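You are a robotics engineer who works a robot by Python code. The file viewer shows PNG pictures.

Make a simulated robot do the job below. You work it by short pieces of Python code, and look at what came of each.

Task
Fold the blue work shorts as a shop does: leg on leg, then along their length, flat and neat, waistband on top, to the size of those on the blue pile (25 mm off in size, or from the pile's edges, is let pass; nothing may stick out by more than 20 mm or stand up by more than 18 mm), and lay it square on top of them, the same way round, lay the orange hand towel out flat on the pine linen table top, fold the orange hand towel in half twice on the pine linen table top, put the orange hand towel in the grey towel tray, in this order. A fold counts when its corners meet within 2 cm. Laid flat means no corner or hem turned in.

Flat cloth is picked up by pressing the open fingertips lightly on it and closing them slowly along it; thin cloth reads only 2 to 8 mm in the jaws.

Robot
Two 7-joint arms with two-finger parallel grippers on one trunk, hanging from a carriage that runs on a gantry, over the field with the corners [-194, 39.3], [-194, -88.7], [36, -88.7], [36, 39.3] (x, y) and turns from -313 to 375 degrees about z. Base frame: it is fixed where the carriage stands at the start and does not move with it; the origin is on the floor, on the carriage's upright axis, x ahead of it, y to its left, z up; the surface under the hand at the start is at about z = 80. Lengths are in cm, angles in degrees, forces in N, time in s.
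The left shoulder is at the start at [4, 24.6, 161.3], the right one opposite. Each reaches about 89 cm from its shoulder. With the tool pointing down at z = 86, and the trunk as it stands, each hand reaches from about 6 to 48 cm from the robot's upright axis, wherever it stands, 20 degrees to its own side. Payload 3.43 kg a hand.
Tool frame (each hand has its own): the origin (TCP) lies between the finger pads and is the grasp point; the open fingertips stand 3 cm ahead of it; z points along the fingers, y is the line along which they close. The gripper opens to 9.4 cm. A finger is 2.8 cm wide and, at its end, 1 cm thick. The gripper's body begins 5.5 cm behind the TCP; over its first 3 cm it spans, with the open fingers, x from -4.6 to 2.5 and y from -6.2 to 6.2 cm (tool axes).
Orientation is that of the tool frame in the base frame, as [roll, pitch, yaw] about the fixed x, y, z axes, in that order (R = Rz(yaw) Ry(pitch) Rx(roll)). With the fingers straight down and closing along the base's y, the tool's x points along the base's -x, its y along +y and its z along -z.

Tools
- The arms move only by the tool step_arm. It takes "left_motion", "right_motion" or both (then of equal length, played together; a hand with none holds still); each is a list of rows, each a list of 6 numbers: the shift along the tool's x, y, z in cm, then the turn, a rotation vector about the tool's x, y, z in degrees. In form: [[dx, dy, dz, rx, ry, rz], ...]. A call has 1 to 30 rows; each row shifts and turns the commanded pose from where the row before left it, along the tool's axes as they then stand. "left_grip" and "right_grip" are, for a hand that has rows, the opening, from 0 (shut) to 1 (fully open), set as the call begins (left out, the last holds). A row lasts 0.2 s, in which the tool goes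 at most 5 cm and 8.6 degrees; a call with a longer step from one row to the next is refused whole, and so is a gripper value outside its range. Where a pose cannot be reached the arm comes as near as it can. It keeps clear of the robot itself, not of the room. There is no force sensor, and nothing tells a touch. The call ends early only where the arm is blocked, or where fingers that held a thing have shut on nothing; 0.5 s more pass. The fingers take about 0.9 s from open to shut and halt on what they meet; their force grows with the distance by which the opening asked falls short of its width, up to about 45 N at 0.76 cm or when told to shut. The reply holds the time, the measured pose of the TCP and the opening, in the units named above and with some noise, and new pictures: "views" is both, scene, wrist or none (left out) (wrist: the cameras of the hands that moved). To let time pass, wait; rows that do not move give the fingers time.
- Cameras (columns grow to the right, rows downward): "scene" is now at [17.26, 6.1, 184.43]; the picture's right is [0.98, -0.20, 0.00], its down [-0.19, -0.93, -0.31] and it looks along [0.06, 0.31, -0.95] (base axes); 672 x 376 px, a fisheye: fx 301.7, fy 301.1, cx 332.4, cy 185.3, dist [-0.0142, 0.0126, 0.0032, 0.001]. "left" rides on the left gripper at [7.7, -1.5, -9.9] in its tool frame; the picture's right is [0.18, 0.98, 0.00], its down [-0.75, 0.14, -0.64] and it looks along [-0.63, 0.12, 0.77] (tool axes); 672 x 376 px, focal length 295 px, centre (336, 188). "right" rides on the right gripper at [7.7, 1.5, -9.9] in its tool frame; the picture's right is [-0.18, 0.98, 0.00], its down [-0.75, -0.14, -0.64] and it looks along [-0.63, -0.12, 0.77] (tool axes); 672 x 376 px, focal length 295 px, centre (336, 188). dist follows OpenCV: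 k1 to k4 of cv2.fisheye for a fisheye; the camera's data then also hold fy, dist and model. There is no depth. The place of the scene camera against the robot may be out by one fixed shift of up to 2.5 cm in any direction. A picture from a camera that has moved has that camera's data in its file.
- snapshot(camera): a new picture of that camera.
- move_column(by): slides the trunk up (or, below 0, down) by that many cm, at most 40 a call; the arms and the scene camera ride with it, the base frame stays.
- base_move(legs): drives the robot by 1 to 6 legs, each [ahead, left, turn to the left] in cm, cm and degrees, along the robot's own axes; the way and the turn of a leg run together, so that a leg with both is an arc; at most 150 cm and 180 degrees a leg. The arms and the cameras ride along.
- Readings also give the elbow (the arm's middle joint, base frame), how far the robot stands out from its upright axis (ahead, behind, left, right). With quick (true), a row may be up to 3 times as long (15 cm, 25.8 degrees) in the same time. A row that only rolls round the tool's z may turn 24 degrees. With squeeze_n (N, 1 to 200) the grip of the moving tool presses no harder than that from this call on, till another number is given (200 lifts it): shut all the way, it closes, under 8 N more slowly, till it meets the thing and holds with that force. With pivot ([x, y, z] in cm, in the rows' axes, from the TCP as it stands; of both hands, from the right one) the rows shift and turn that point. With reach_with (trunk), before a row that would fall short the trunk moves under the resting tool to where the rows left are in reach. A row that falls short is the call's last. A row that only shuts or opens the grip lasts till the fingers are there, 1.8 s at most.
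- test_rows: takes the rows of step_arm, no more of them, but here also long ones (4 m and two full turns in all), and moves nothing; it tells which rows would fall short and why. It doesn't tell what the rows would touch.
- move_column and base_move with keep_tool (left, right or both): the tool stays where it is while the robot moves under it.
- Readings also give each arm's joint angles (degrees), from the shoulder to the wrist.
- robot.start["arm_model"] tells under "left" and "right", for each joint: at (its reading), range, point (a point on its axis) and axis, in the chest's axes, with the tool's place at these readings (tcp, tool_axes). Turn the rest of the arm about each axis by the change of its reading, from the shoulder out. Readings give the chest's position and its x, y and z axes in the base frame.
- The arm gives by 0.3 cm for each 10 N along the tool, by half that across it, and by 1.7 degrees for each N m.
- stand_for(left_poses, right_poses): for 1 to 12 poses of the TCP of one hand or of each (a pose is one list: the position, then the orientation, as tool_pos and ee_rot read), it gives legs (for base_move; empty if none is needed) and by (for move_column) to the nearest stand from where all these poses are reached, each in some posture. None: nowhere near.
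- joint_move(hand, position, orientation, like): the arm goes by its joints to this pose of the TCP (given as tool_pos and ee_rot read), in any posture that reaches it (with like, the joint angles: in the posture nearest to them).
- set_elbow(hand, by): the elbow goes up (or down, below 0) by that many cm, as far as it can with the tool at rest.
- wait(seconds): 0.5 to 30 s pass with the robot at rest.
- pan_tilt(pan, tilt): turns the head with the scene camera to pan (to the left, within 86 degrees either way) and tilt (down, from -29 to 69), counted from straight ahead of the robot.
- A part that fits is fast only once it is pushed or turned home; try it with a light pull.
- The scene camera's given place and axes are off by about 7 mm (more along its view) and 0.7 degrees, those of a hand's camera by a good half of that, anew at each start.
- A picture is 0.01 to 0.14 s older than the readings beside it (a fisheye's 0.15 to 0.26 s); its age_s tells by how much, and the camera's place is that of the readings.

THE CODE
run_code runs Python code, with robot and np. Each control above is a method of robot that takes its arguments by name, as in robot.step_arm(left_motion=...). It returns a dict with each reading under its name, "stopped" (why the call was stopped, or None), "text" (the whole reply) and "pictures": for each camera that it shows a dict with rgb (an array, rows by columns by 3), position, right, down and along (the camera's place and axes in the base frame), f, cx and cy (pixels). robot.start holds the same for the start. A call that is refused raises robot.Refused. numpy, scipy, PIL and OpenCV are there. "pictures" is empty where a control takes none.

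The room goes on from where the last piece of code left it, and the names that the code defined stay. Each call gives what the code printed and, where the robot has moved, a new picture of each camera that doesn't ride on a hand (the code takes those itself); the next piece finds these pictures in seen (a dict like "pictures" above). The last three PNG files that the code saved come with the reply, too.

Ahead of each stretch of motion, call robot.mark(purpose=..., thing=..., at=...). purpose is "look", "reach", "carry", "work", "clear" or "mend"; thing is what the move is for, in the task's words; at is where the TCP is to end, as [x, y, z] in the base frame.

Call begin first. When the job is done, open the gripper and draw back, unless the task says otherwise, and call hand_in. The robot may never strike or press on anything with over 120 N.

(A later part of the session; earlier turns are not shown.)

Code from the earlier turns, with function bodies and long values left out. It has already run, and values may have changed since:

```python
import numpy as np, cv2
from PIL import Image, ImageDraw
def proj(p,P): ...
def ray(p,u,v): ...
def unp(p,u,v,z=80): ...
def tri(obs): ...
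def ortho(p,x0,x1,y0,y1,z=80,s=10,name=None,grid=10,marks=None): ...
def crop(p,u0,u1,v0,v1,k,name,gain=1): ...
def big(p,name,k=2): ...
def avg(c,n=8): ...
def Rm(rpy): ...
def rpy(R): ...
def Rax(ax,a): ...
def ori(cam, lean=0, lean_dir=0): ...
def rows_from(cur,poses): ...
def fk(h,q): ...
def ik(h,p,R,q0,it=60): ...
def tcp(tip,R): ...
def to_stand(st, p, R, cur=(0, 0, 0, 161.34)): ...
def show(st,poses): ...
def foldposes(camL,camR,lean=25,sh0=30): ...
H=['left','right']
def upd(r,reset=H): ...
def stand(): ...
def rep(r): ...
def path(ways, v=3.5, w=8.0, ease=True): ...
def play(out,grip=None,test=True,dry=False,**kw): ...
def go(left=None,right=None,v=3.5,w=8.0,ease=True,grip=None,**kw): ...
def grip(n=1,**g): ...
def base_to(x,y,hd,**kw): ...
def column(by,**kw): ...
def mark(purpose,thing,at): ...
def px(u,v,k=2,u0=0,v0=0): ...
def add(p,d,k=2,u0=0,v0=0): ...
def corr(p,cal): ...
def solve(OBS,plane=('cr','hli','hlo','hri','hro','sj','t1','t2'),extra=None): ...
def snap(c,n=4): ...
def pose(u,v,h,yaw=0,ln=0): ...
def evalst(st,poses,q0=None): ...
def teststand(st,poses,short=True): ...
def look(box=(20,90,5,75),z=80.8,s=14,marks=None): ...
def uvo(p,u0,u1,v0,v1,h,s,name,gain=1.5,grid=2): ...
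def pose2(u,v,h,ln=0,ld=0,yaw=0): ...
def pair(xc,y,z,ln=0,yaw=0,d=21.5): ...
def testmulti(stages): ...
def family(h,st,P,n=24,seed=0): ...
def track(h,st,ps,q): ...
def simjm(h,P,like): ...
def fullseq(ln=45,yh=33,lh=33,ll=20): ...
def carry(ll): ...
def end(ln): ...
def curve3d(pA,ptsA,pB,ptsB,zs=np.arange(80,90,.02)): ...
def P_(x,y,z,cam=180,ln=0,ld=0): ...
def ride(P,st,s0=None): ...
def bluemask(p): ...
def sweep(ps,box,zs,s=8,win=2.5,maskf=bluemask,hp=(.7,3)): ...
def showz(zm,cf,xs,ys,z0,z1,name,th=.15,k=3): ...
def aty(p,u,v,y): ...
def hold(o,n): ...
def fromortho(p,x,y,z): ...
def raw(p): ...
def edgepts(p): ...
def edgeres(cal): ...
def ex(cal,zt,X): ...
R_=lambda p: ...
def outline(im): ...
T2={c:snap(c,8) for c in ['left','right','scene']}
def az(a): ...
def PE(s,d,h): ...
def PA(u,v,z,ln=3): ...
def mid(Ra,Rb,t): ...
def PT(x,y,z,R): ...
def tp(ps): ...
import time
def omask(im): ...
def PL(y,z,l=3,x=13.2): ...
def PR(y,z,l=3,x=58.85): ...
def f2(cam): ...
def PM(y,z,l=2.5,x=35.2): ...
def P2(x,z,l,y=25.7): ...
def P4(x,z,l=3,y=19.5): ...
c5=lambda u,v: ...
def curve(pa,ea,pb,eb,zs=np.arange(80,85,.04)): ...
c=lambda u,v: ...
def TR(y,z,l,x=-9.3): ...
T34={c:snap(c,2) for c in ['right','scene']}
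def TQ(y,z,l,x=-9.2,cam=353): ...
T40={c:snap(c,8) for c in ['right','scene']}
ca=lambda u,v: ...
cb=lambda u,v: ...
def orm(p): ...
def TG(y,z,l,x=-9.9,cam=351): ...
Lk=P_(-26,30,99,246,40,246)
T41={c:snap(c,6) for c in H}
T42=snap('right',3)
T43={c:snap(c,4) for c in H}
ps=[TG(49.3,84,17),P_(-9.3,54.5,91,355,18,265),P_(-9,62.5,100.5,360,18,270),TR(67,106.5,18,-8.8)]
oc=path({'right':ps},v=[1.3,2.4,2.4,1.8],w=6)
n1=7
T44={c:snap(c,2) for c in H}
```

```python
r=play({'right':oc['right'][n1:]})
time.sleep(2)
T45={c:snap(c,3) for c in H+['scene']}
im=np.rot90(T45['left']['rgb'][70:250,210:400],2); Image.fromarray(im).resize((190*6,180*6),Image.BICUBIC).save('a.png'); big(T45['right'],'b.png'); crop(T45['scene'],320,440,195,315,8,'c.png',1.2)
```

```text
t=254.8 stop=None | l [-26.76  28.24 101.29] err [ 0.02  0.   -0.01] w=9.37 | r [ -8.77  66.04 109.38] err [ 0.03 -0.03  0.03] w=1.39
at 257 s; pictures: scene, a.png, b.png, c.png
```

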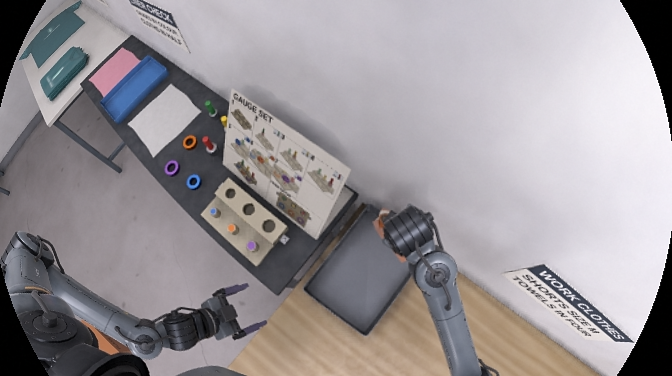

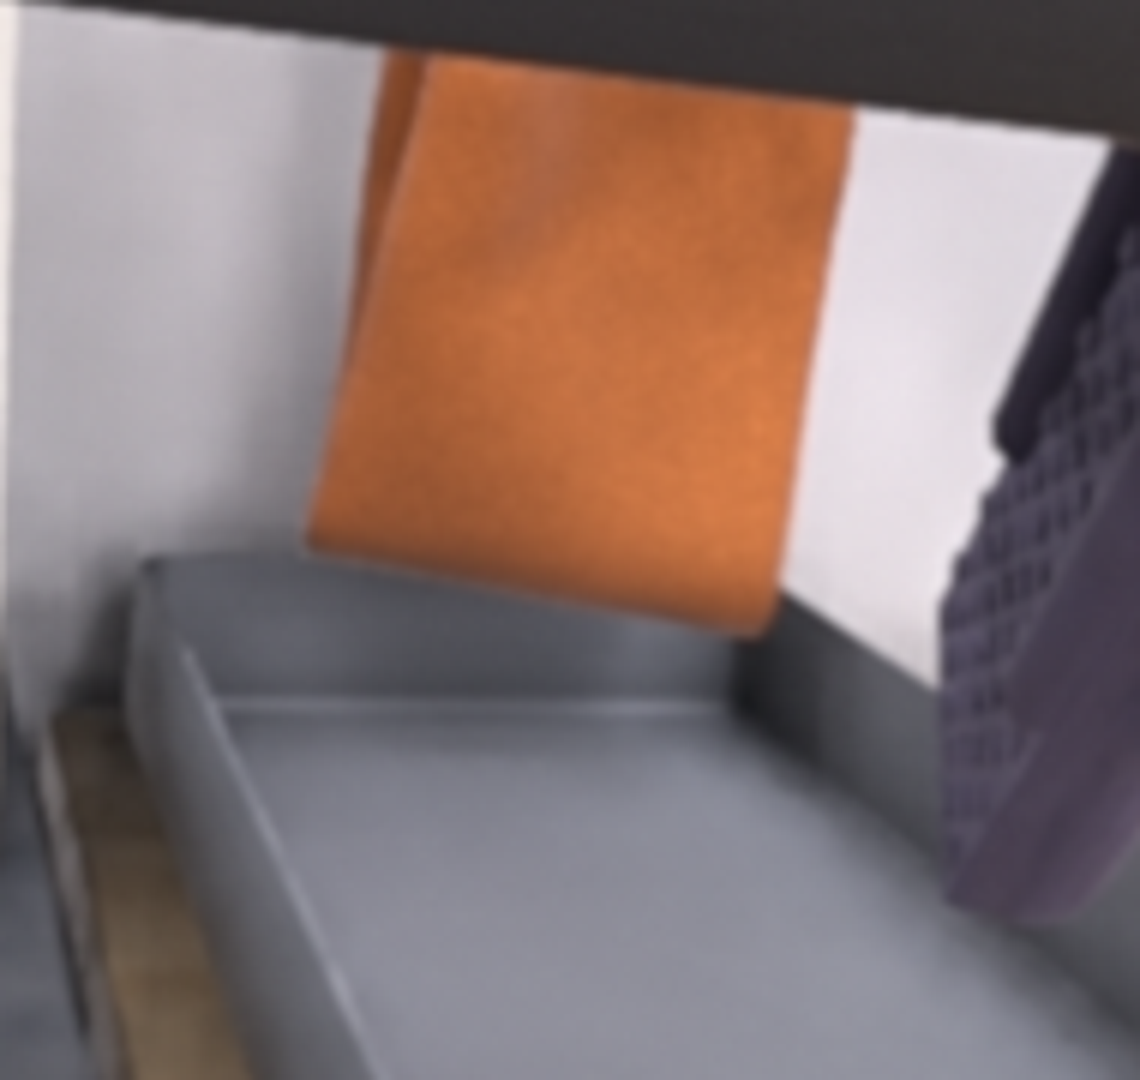

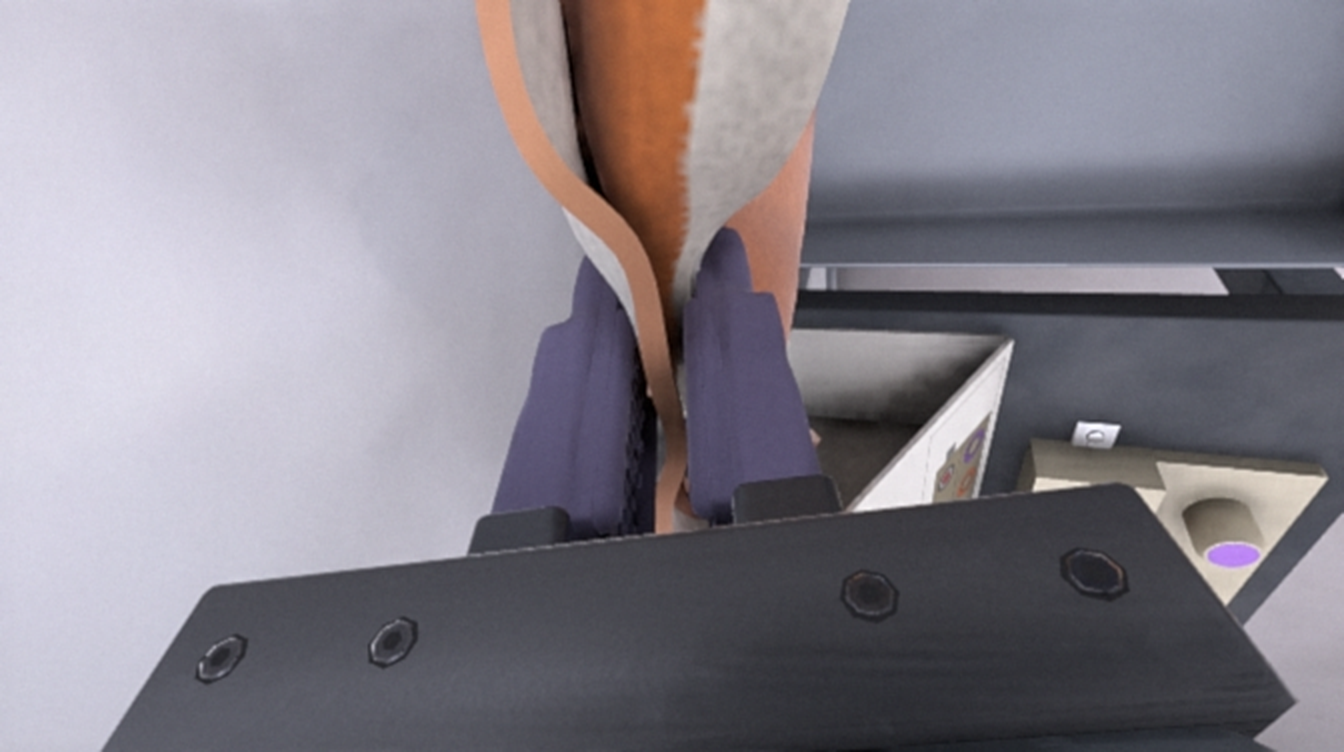

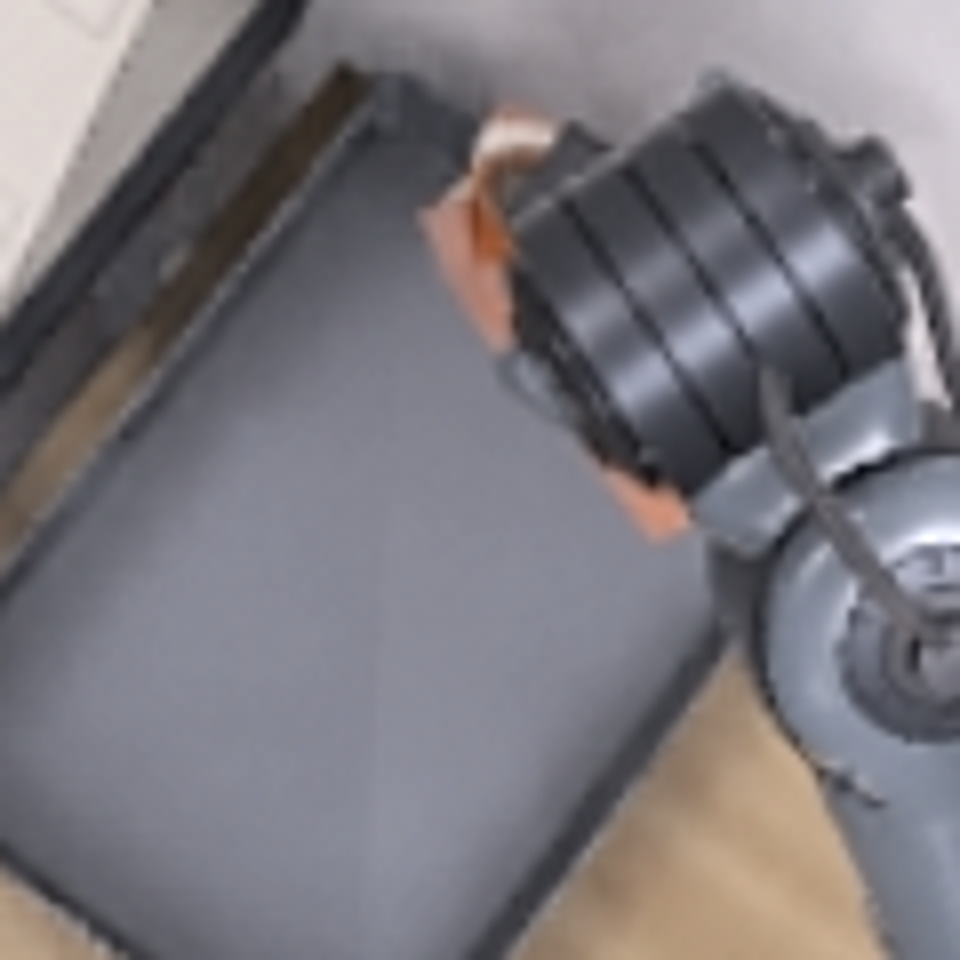

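```python
def rl(u,v): a,b=px(u,v,6); return (210+189-a,70+179-b)
cs=lambda u,v: px(u,v,8,320,195)
print(*tri([(T45['left'],*rl(308,545)),(T45['scene'],*cs(420,215))]))
print(*tri([(T45['left'],*rl(762,636)),(T45['scene'],*cs(660,540))]))
ortho(T45['scene'],-28,10,35,78,85.8,24,'c.png',grid=5); ortho(T40['scene'],-28,10,35,78,85.8,24,'b.png',grid=5)
```

```text
[-16.27827699  69.76632178  87.6642763 ] [array([3.4, 0.8]), array([1.3, 1.8])]
[-1.83661636 65.29274528 86.3995411 ] [array([2.6, 0.5]), array([0.7, 1.5])]
at 257 s; pictures: c.png, b.png
```

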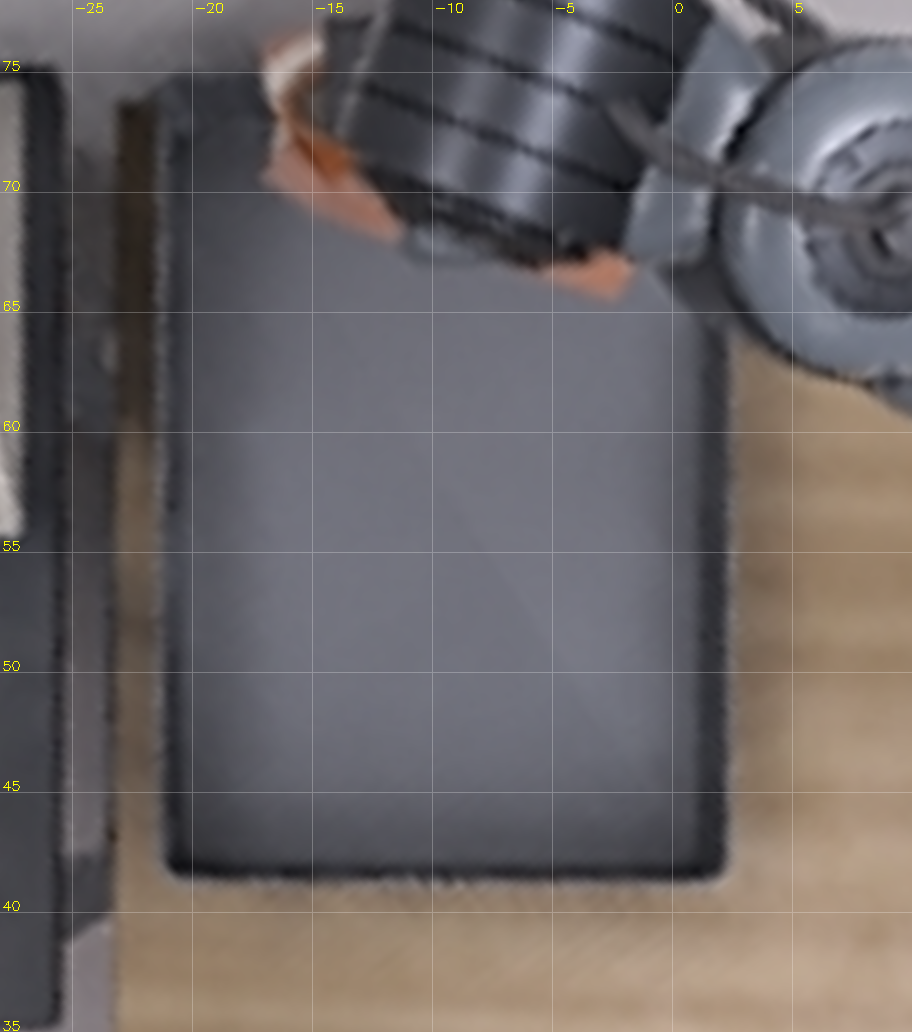

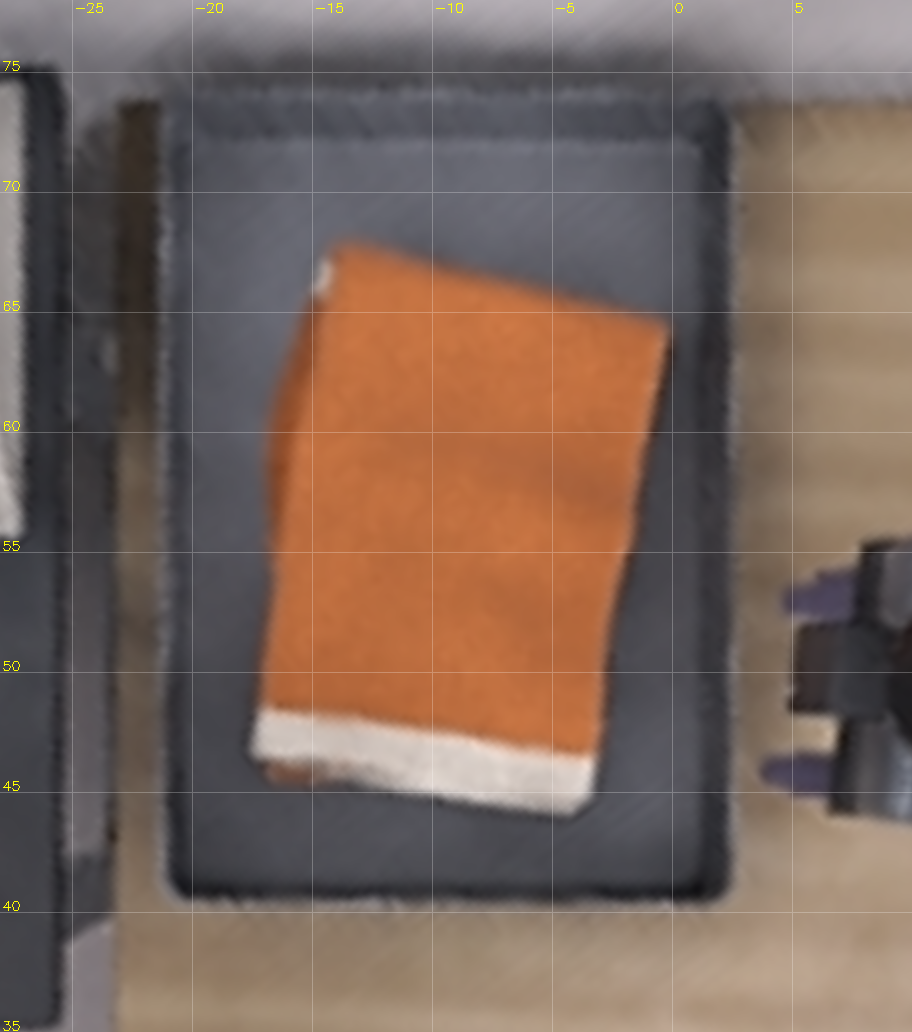

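```python
def TH(y,z,l,cam,x=-8.8): return P_(x,y,z,cam,l,cam-90)
lay=[TH(66.3,100.3,21,14),TH(58,93.3,20,10),TH(51.5,87.3,18,5),TH(48.7,83.6,16,2),TH(48.2,82.1,15,1)]
print(teststand(stand(),[(None,p) for p in [TH(68.8,102.6,21,14)]+lay]))
mark('mend','orange hand towel',lay[-1][0])
r=go(right=[TH(68.8,102.6,21,14)],v=1.0,w=3)
time.sleep(2)
T46={c:snap(c,3) for c in H+['scene']}
im=np.rot90(T46['left']['rgb'][70:250,210:400],2); Image.fromarray(im).resize((190*6,180*6),Image.BICUBIC).save('a.png'); crop(T46['scene'],320,440,195,315,8,'c.png',1.2)
```

```text
every row is in reach
t=258.7 stop=None | l [-26.76  28.26 101.29] err [ 0.02  0.02 -0.01] w=9.37 | r [ -8.58  67.69 105.4 ] err [-0.04 -0.07 -0.  ] w=1.36
at 261 s; pictures: scene, a.png, c.png
```

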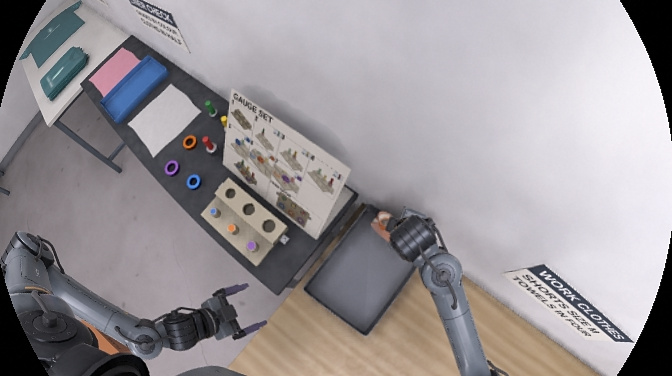

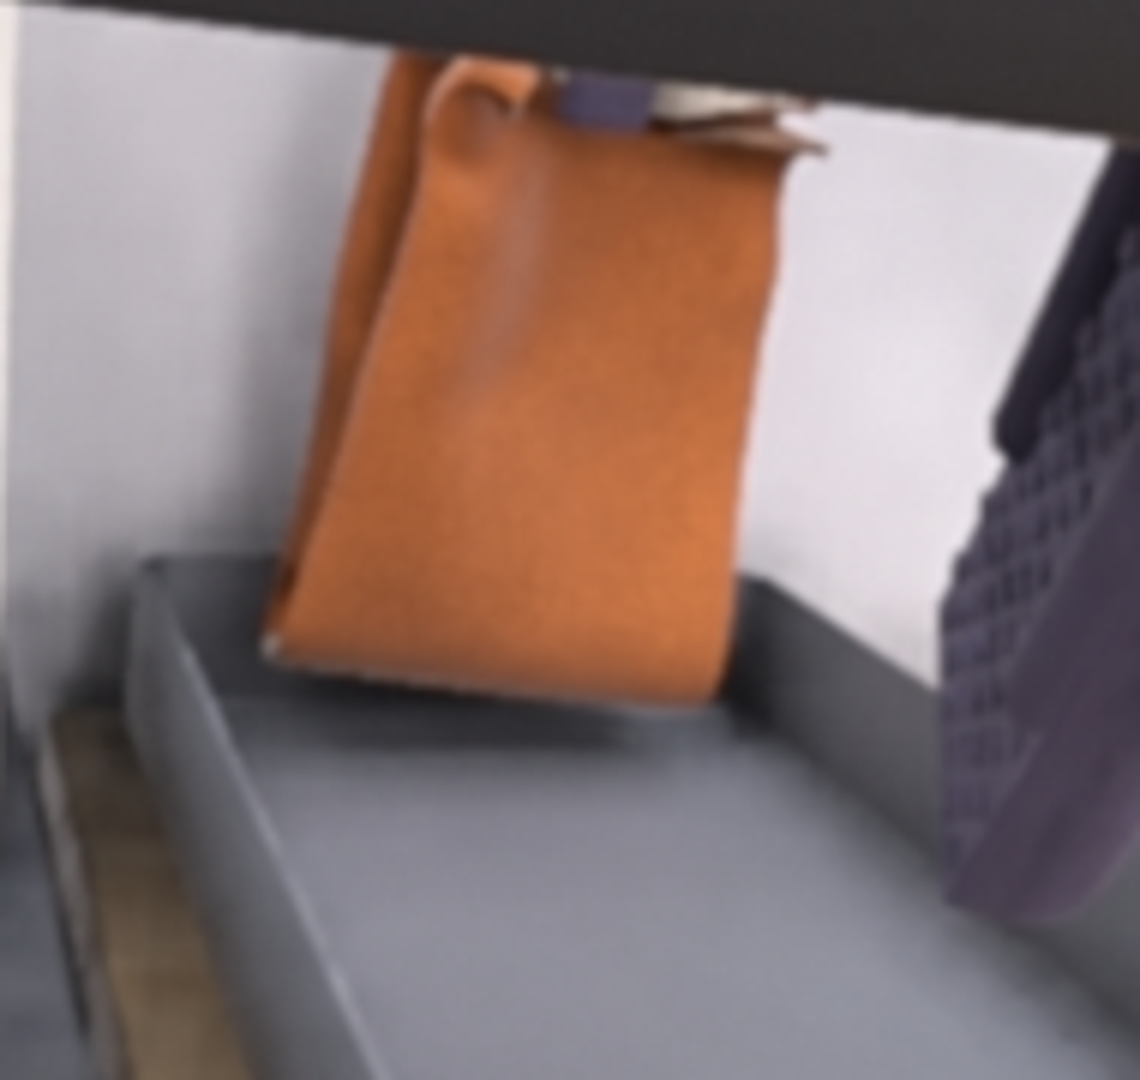

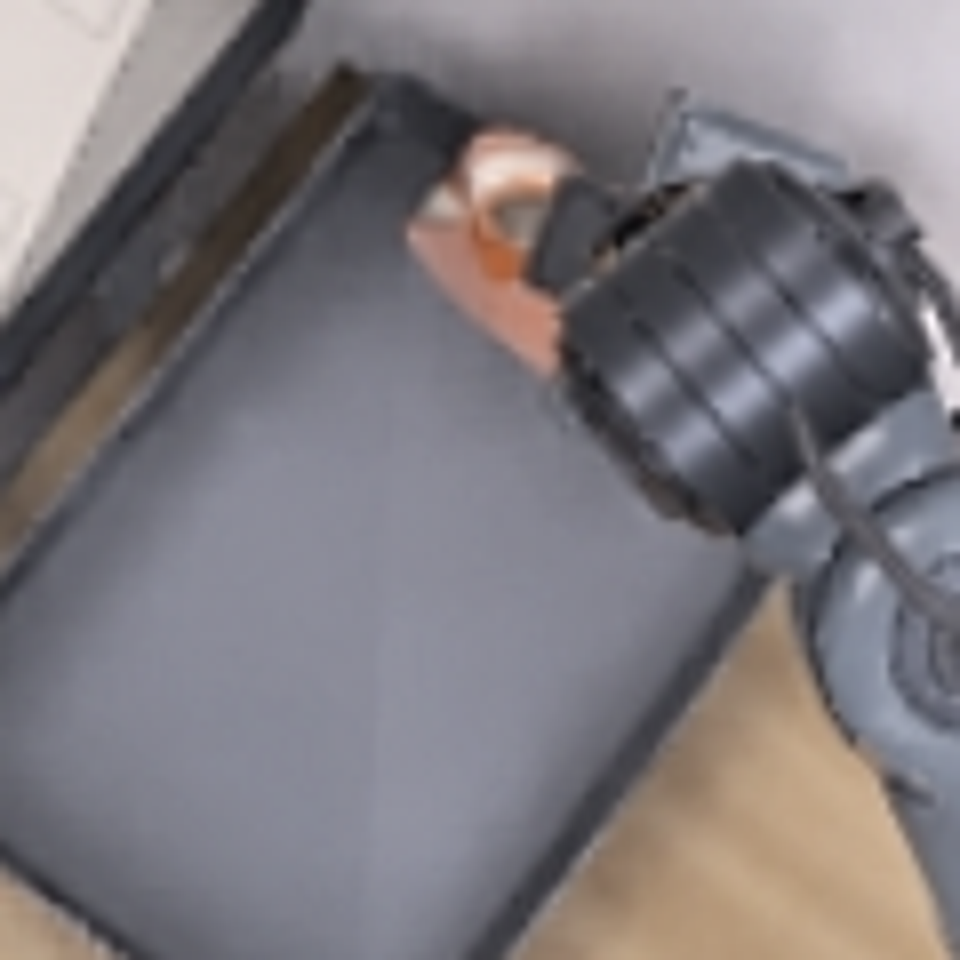

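```python
lay=[TH(66.3,100.2,21,14),TH(58,93.3,20,10),TH(51.5,87.3,18,5),TH(48.9,83.8,16,2),TH(48.3,82.2,15,1)]
r=go(right=lay,v=[1.4,2.0,2.0,1.6,1.0],w=5)
T47={c:snap(c,4) for c in H+['scene']}; big(T47['right'],'a.png'); ortho(T47['scene'],-28,10,35,78,82,24,'c.png',grid=5); crop(T47['left'],130,390,0,170,5,'b.png')
```

```text
t=264.6 stop=None | l [-26.78  28.25 101.29] err [ 0.    0.01 -0.01] w=9.37 | r [-8.86 47.46 85.16] err [-0.07 -0.06  0.06] w=1.34
at 265 s; pictures: scene, a.png, c.png, b.png
```

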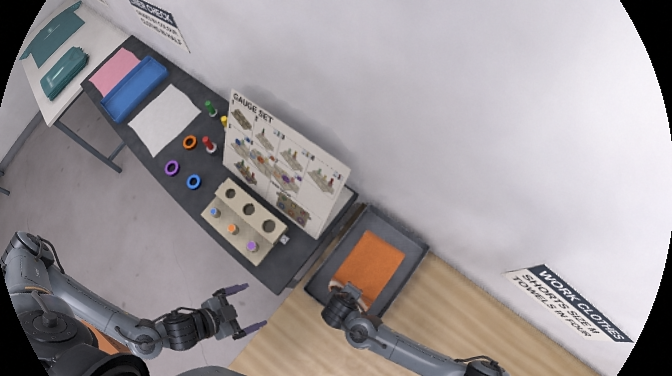

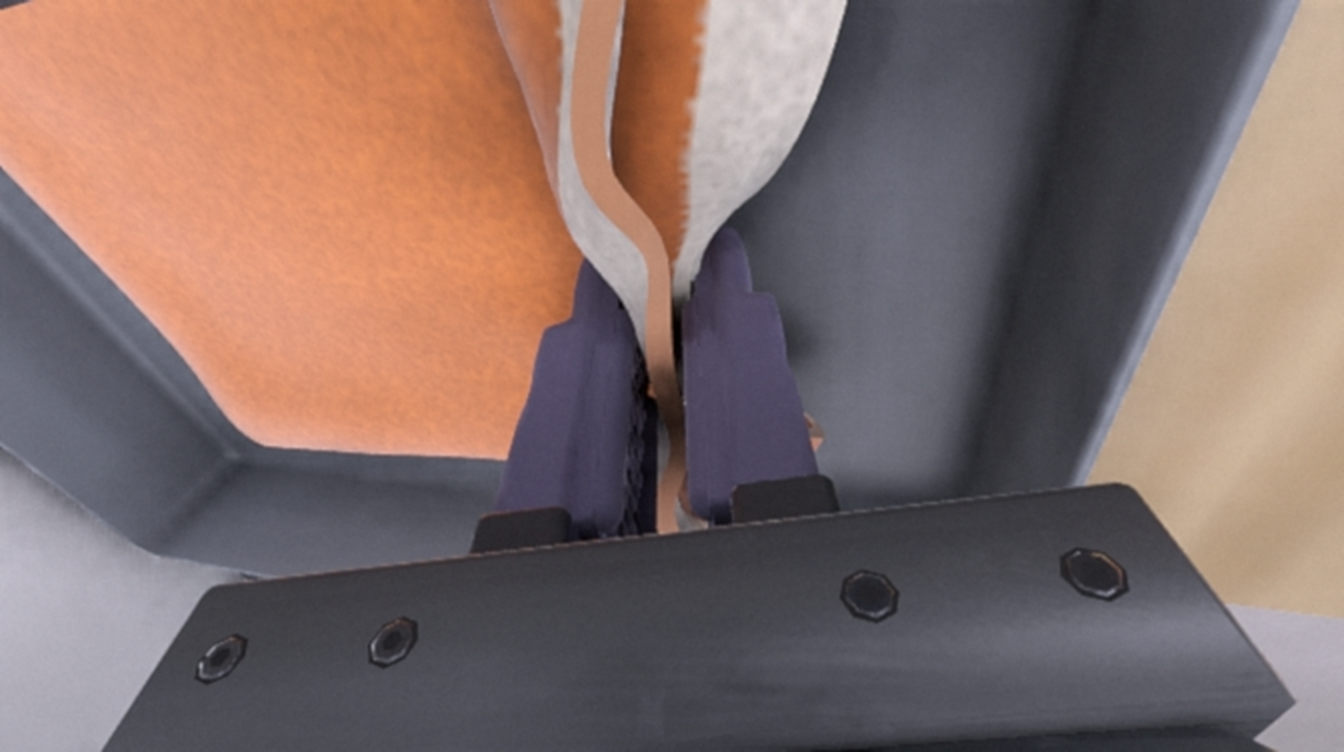

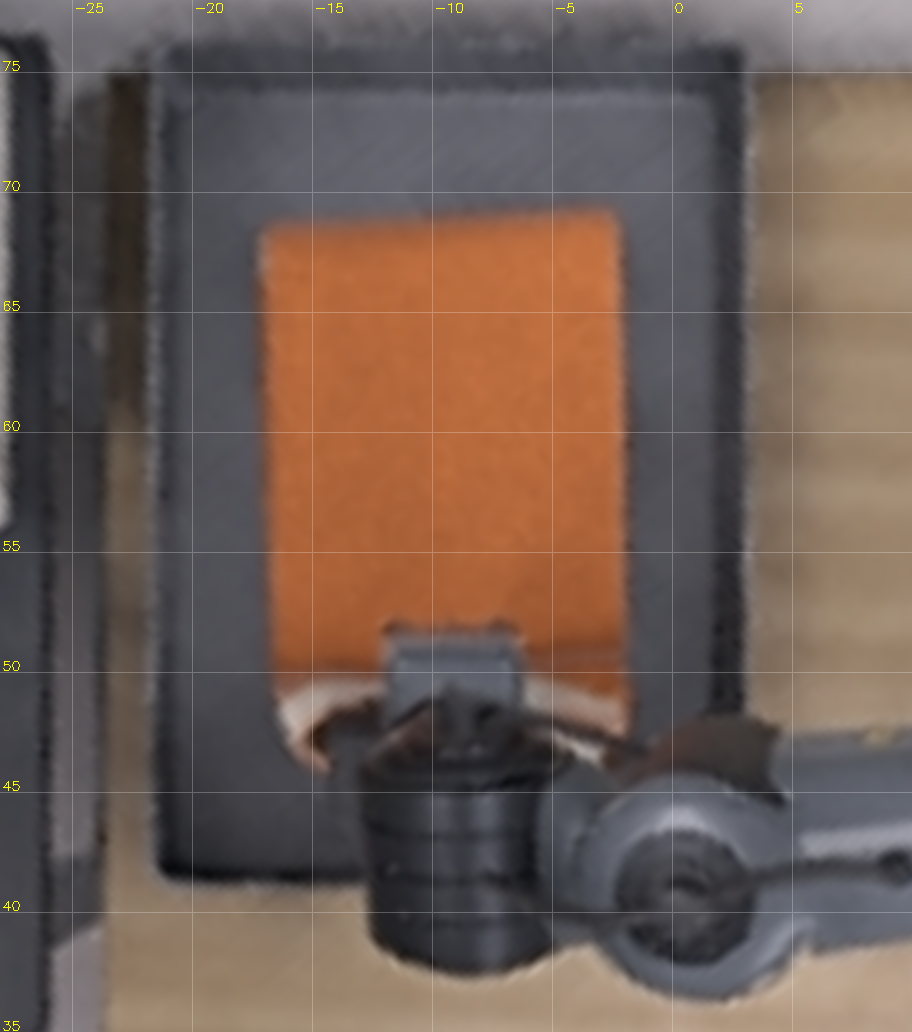

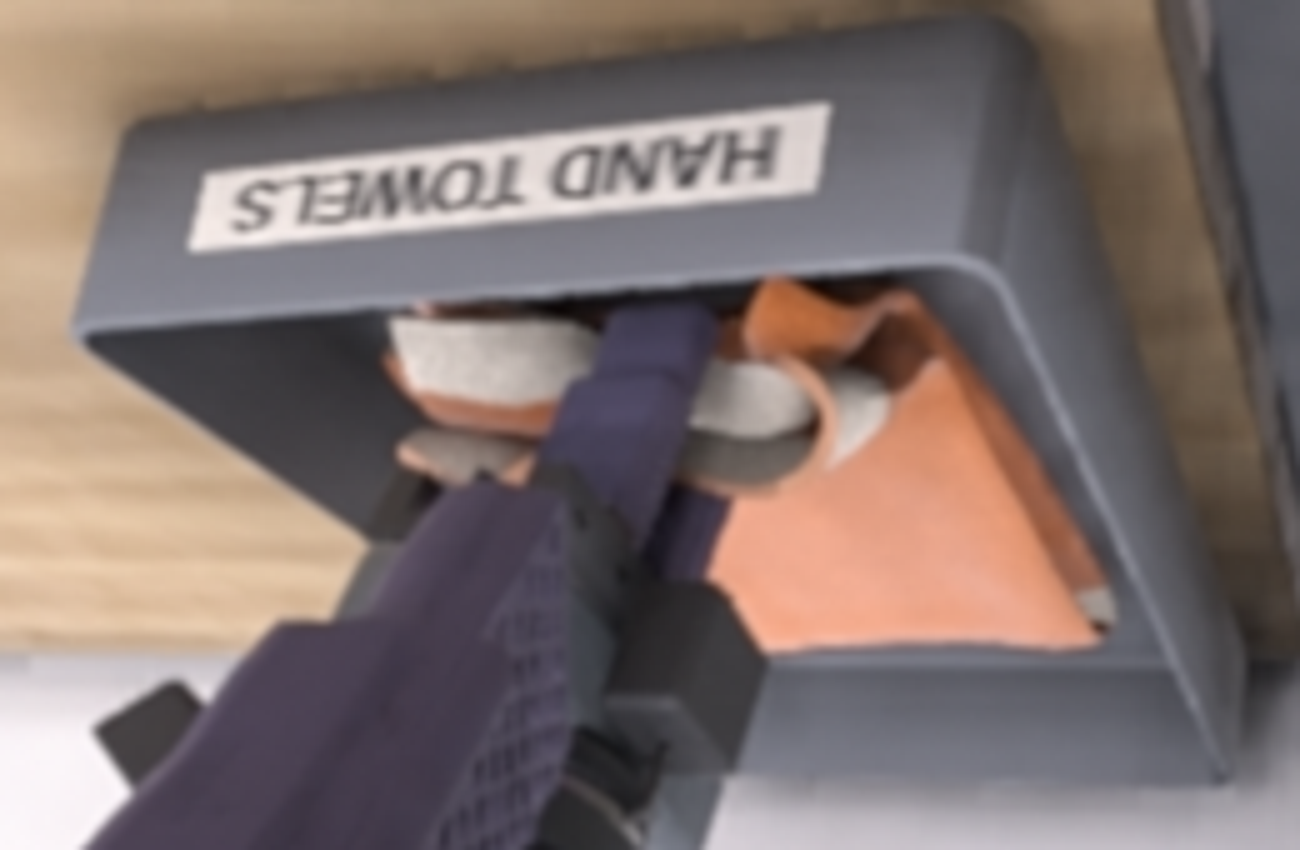

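```python
W=[(48.3,82.4,13),(48.3,82.8,12),(48.1,83.4,10),(47.5,84.3,9),(46.5,85.4,8),(45.7,86.7,7),(45.3,88.2,6)]
Rr=[TH(y,z,l,1) for y,z,l in W]+[P_(x,y,z,360,6,300) for x,y,z in [(-8,45.3,89.5),(-6,45.5,90.3),(-4,45.7,90.5),(-3,45.8,90.5)]]
mark('clear','orange hand towel',Rr[-1][0])
r=play({'right':Rr},grip={'right':5.4})
time.sleep(1.5)
T48={c:snap(c,8) for c in H+['scene']}; big(T48['right'],'a.png'); crop(T48['right'],260,420,0,110,8,'b.png',1.1); crop(T48['left'],130,390,0,170,5,'c.png')
```

```text
t=267.3 stop=None | l [-26.8   28.25 101.3 ] err [-0.02  0.01  0.  ] w=9.37 | r [-2.86 45.5  93.51] err [-0.02 -0.03  0.03] w=5.33
at 267 s; pictures: scene, a.png, b.png, c.png
```

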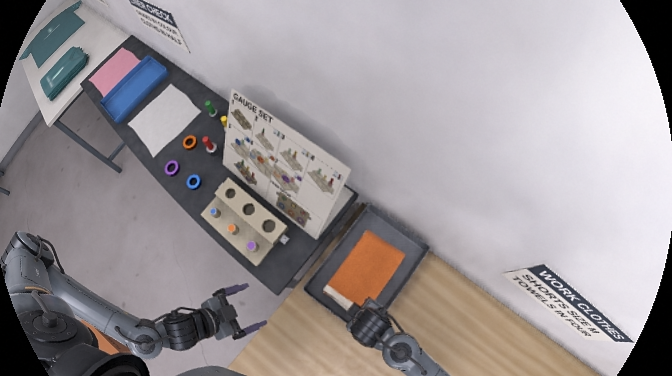

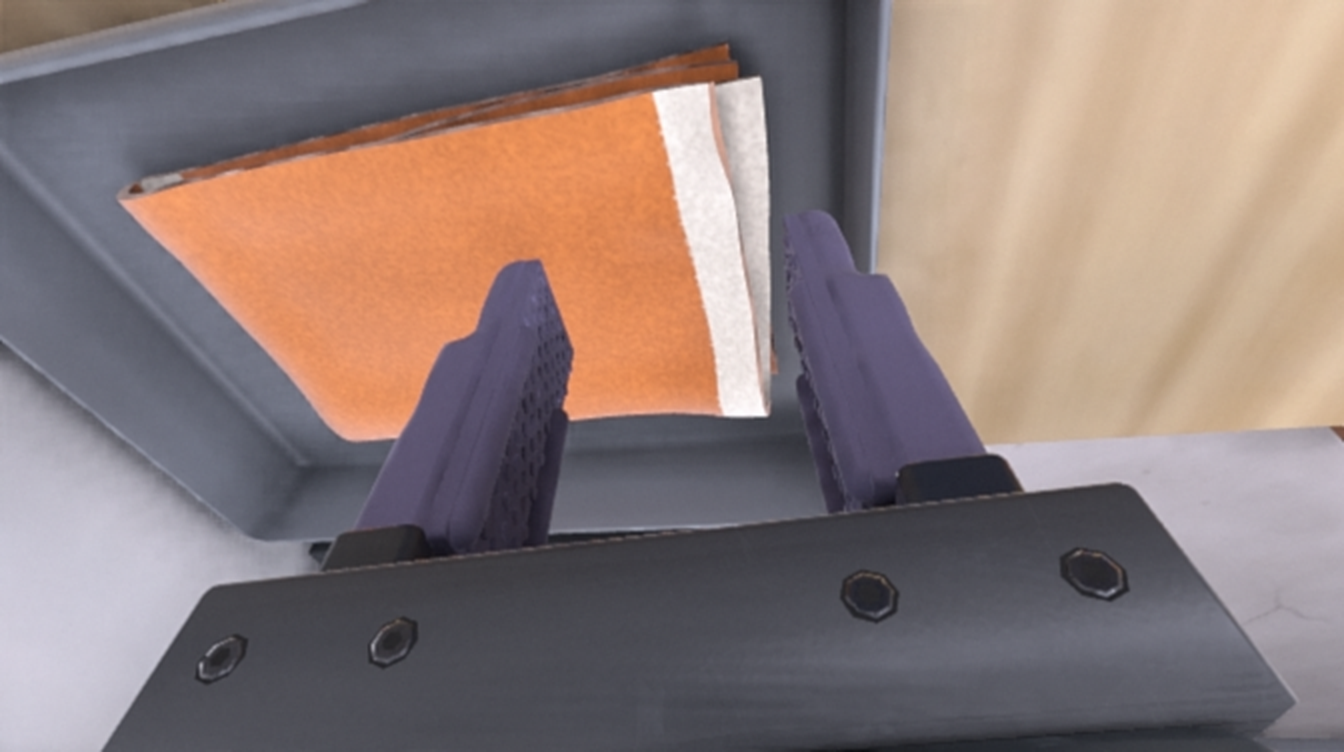

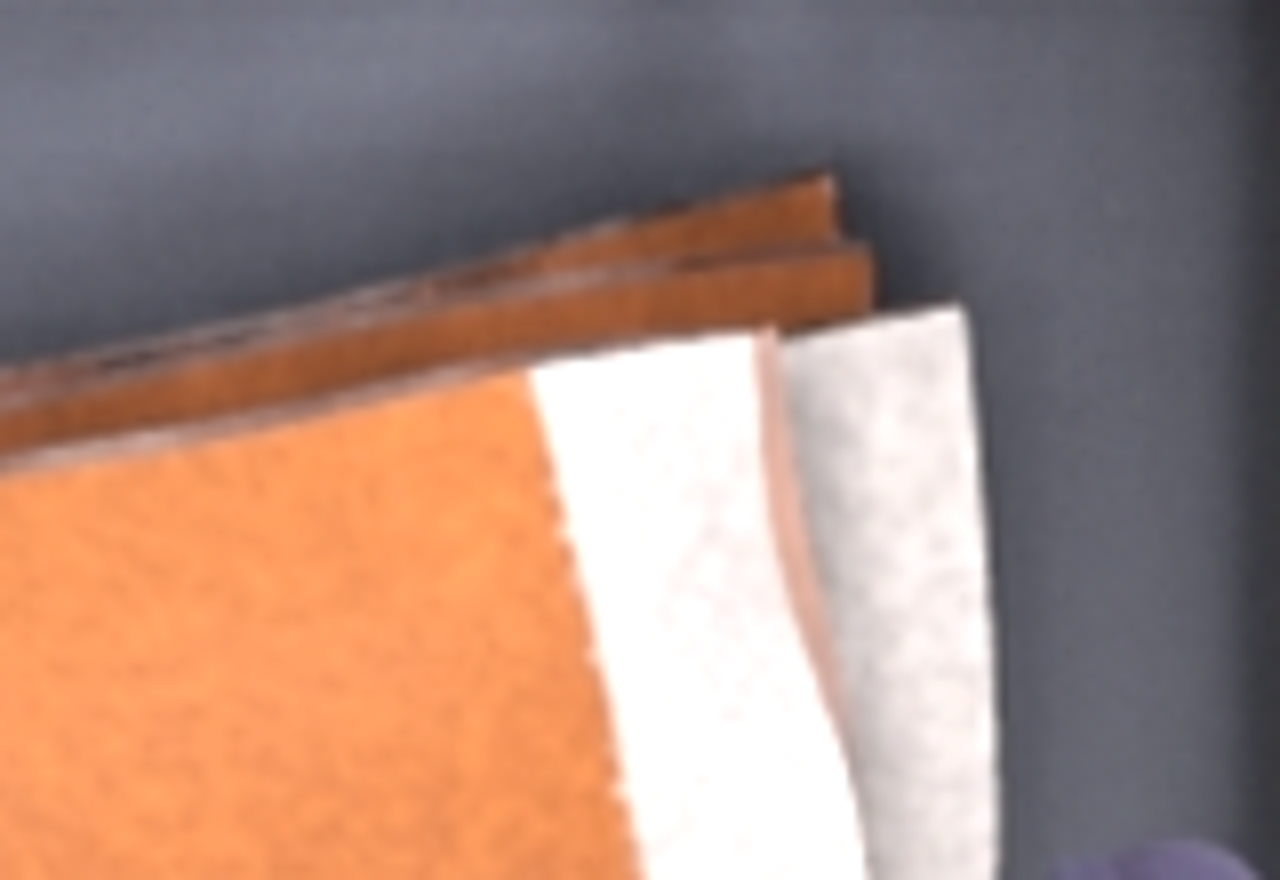

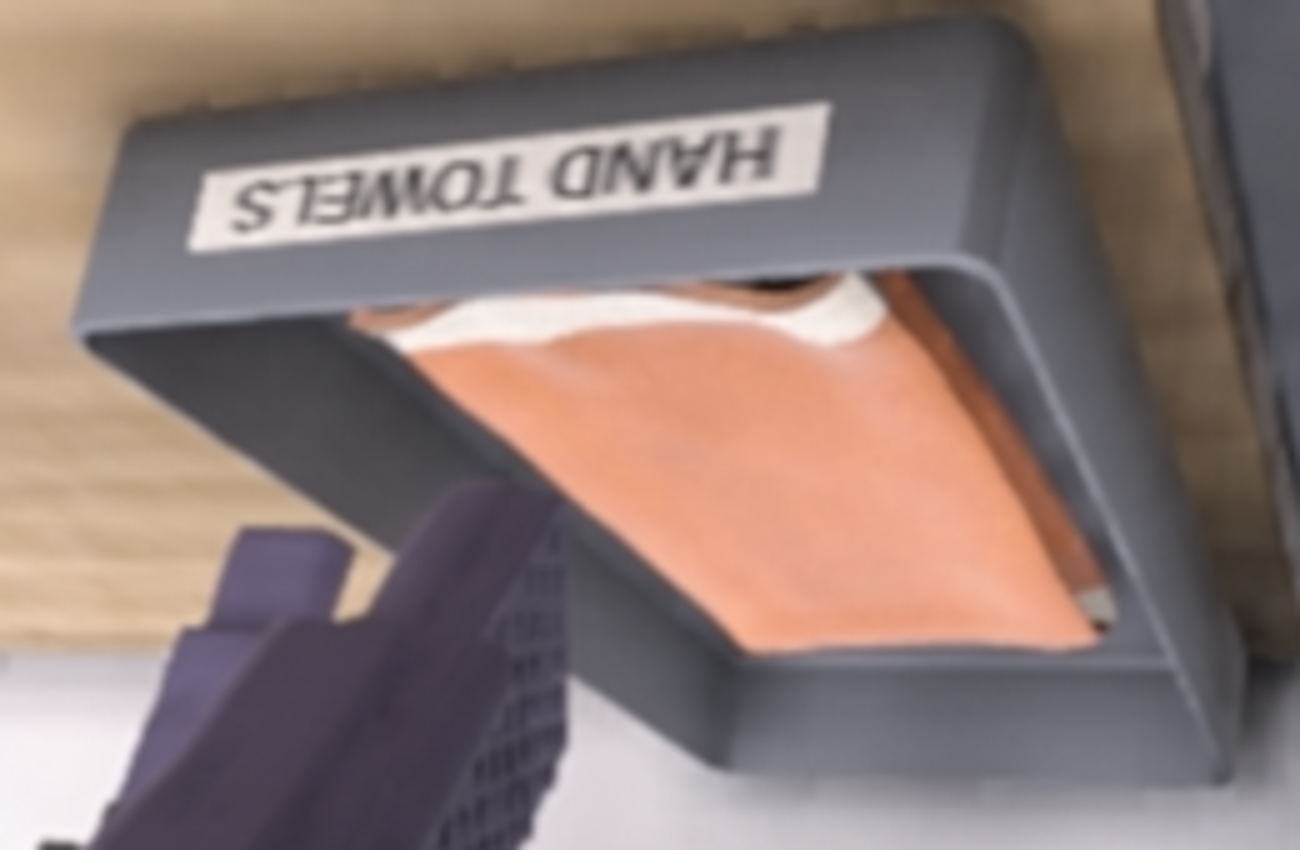

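```python
R48=T48['right']; c=lambda u,v: px(u,v,8,260,0)
C={'c1':unp(R48,*c(830,180),80.98),'c2':unp(R48,*c(868,252),81.5),'c3':unp(R48,*c(963,308),82.05)}
X,e=tri([(R48,*c(757,336)),(T48['left'],*px(352,322,5,130,0))]); print('c4 tri',X.round(2),e)
for z in [82.6,83,83.4]: print('c4',z,unp(R48,*c(765,333),z).round(2))
C['c4']=unp(R48,*c(765,333),83.0)
for k in C: print(k,C[k].round(2))
import itertools
for a,b in itertools.combinations(C,2): print(a,b,round(np.linalg.norm((C[a]-C[b])[:2]),2),round(np.linalg.norm(C[a]-C[b]),2))
print('far',unp(R48,*px(768,415),83.1).round(2),unp(R48,*px(777,374),81).round(2),'crease',unp(R48,*px(119,198),82.3).round(2))
ortho(T48['scene'],-28,10,35,78,82,24,'c.png',grid=5); ortho(R48,-20,3,40,72,82.3,32,'b.png',grid=2)
```

```text
c4 tri [-1.05 44.72 83.  ] [array([ 1.2, -1.4]), array([0.7, 0.5])]
c4 82.6 [-1.22 44.77 82.6 ]
c4 83 [-1.1  44.74 83.  ]
c4 83.4 [-0.98 44.72 83.4 ]
c1 [-0.65 44.21 80.98]
c2 [-1.09 43.95 81.5 ]
c3 [-1.46 43.25 82.05]
c4 [-1.1  44.74 83.  ]
c1 c2 0.5 0.72
c1 c3 1.25 1.65
c1 c4 0.7 2.14
c2 c3 0.8 0.97
c2 c4 0.79 1.69
c3 c4 1.53 1.81
far [-15.96  44.14  83.1 ] [-15.35  43.58  81.  ] crease [-1.75 68.22 82.3 ]
at 267 s; pictures: c.png, b.png
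```

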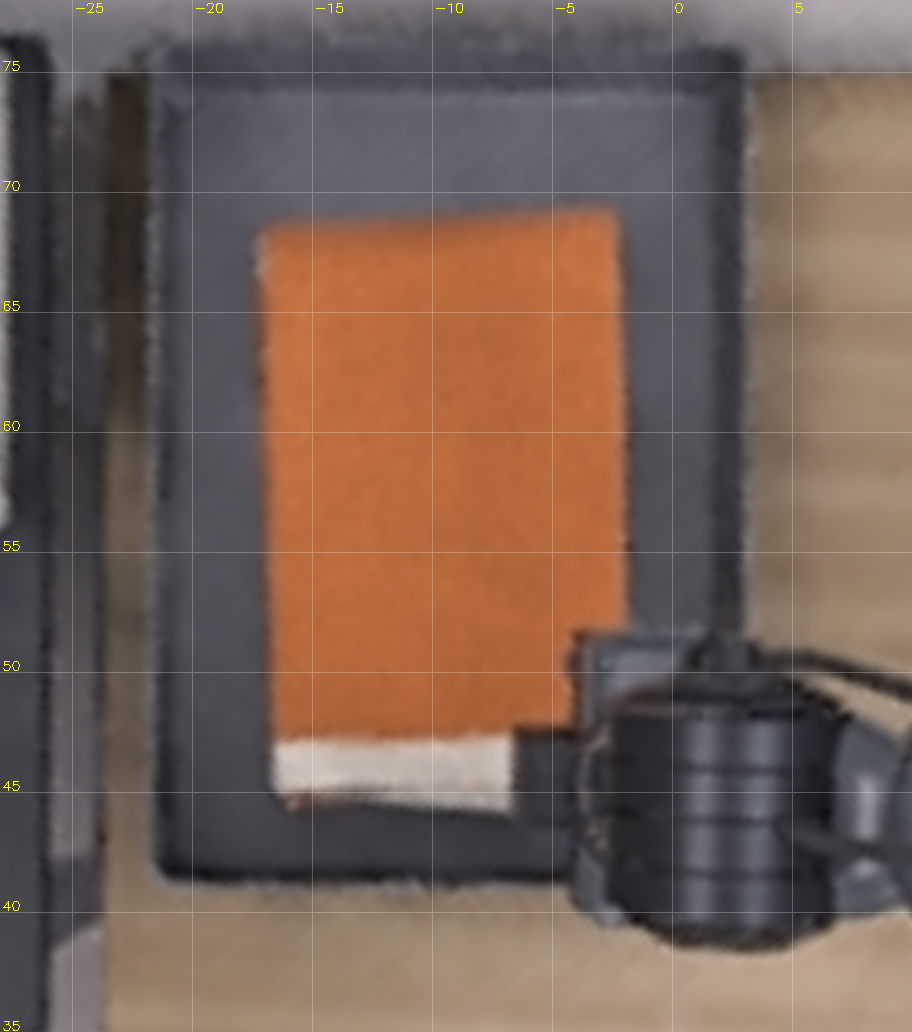

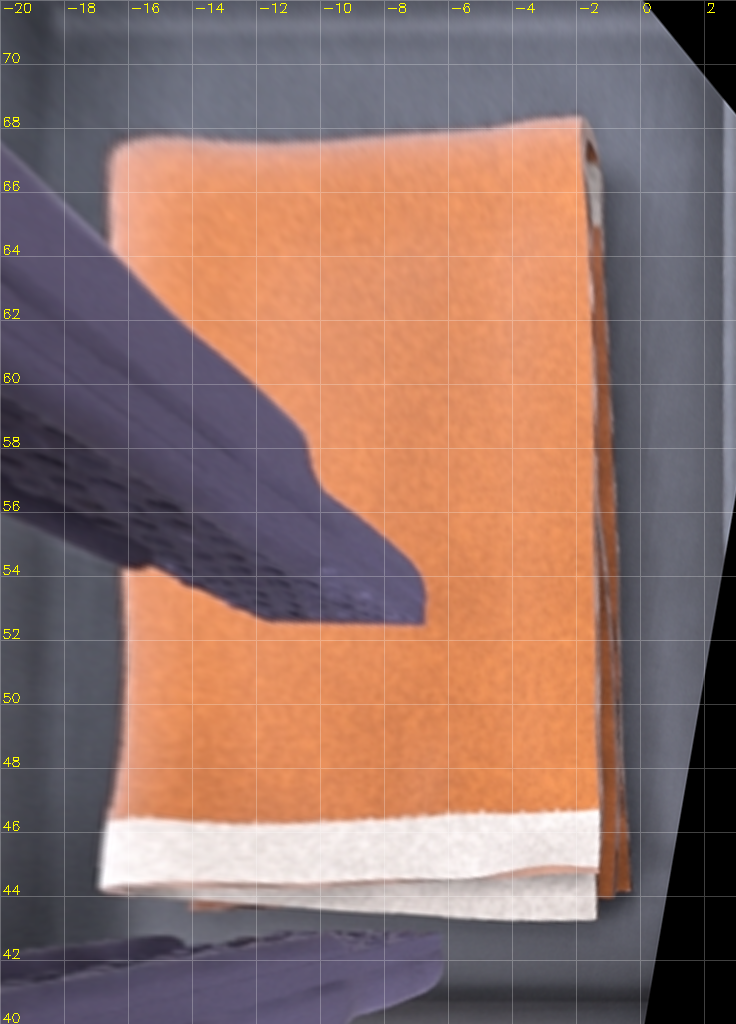

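```python
pe=P_(13,40,99,360,12,285)
mark('clear','orange hand towel',pe[0])
r=go(right=[pe],v=3.5,grip={'right':9.4})
time.sleep(1)
TF={c:snap(c,8) for c in H+['scene']}
ortho(TF['scene'],-28,10,35,78,82,24,'a.png',grid=5)
A=ortho(T2['scene'],65,112,8,52,85,14); B=ortho(T34['scene'],65,112,8,52,85,14); Image.fromarray(np.hstack([A,B])).save('b.png')
big(TF['scene'],'c.png')
```

```text
t=269.1 stop=None | l [-26.8   28.27 101.3 ] err [-0.02  0.03  0.  ] w=9.37 | r [ 13.11  39.34 101.97] err [-0.05 -0.06  0.04] w=9.35
at 269 s; pictures: scene, a.png, b.png, c.png
```

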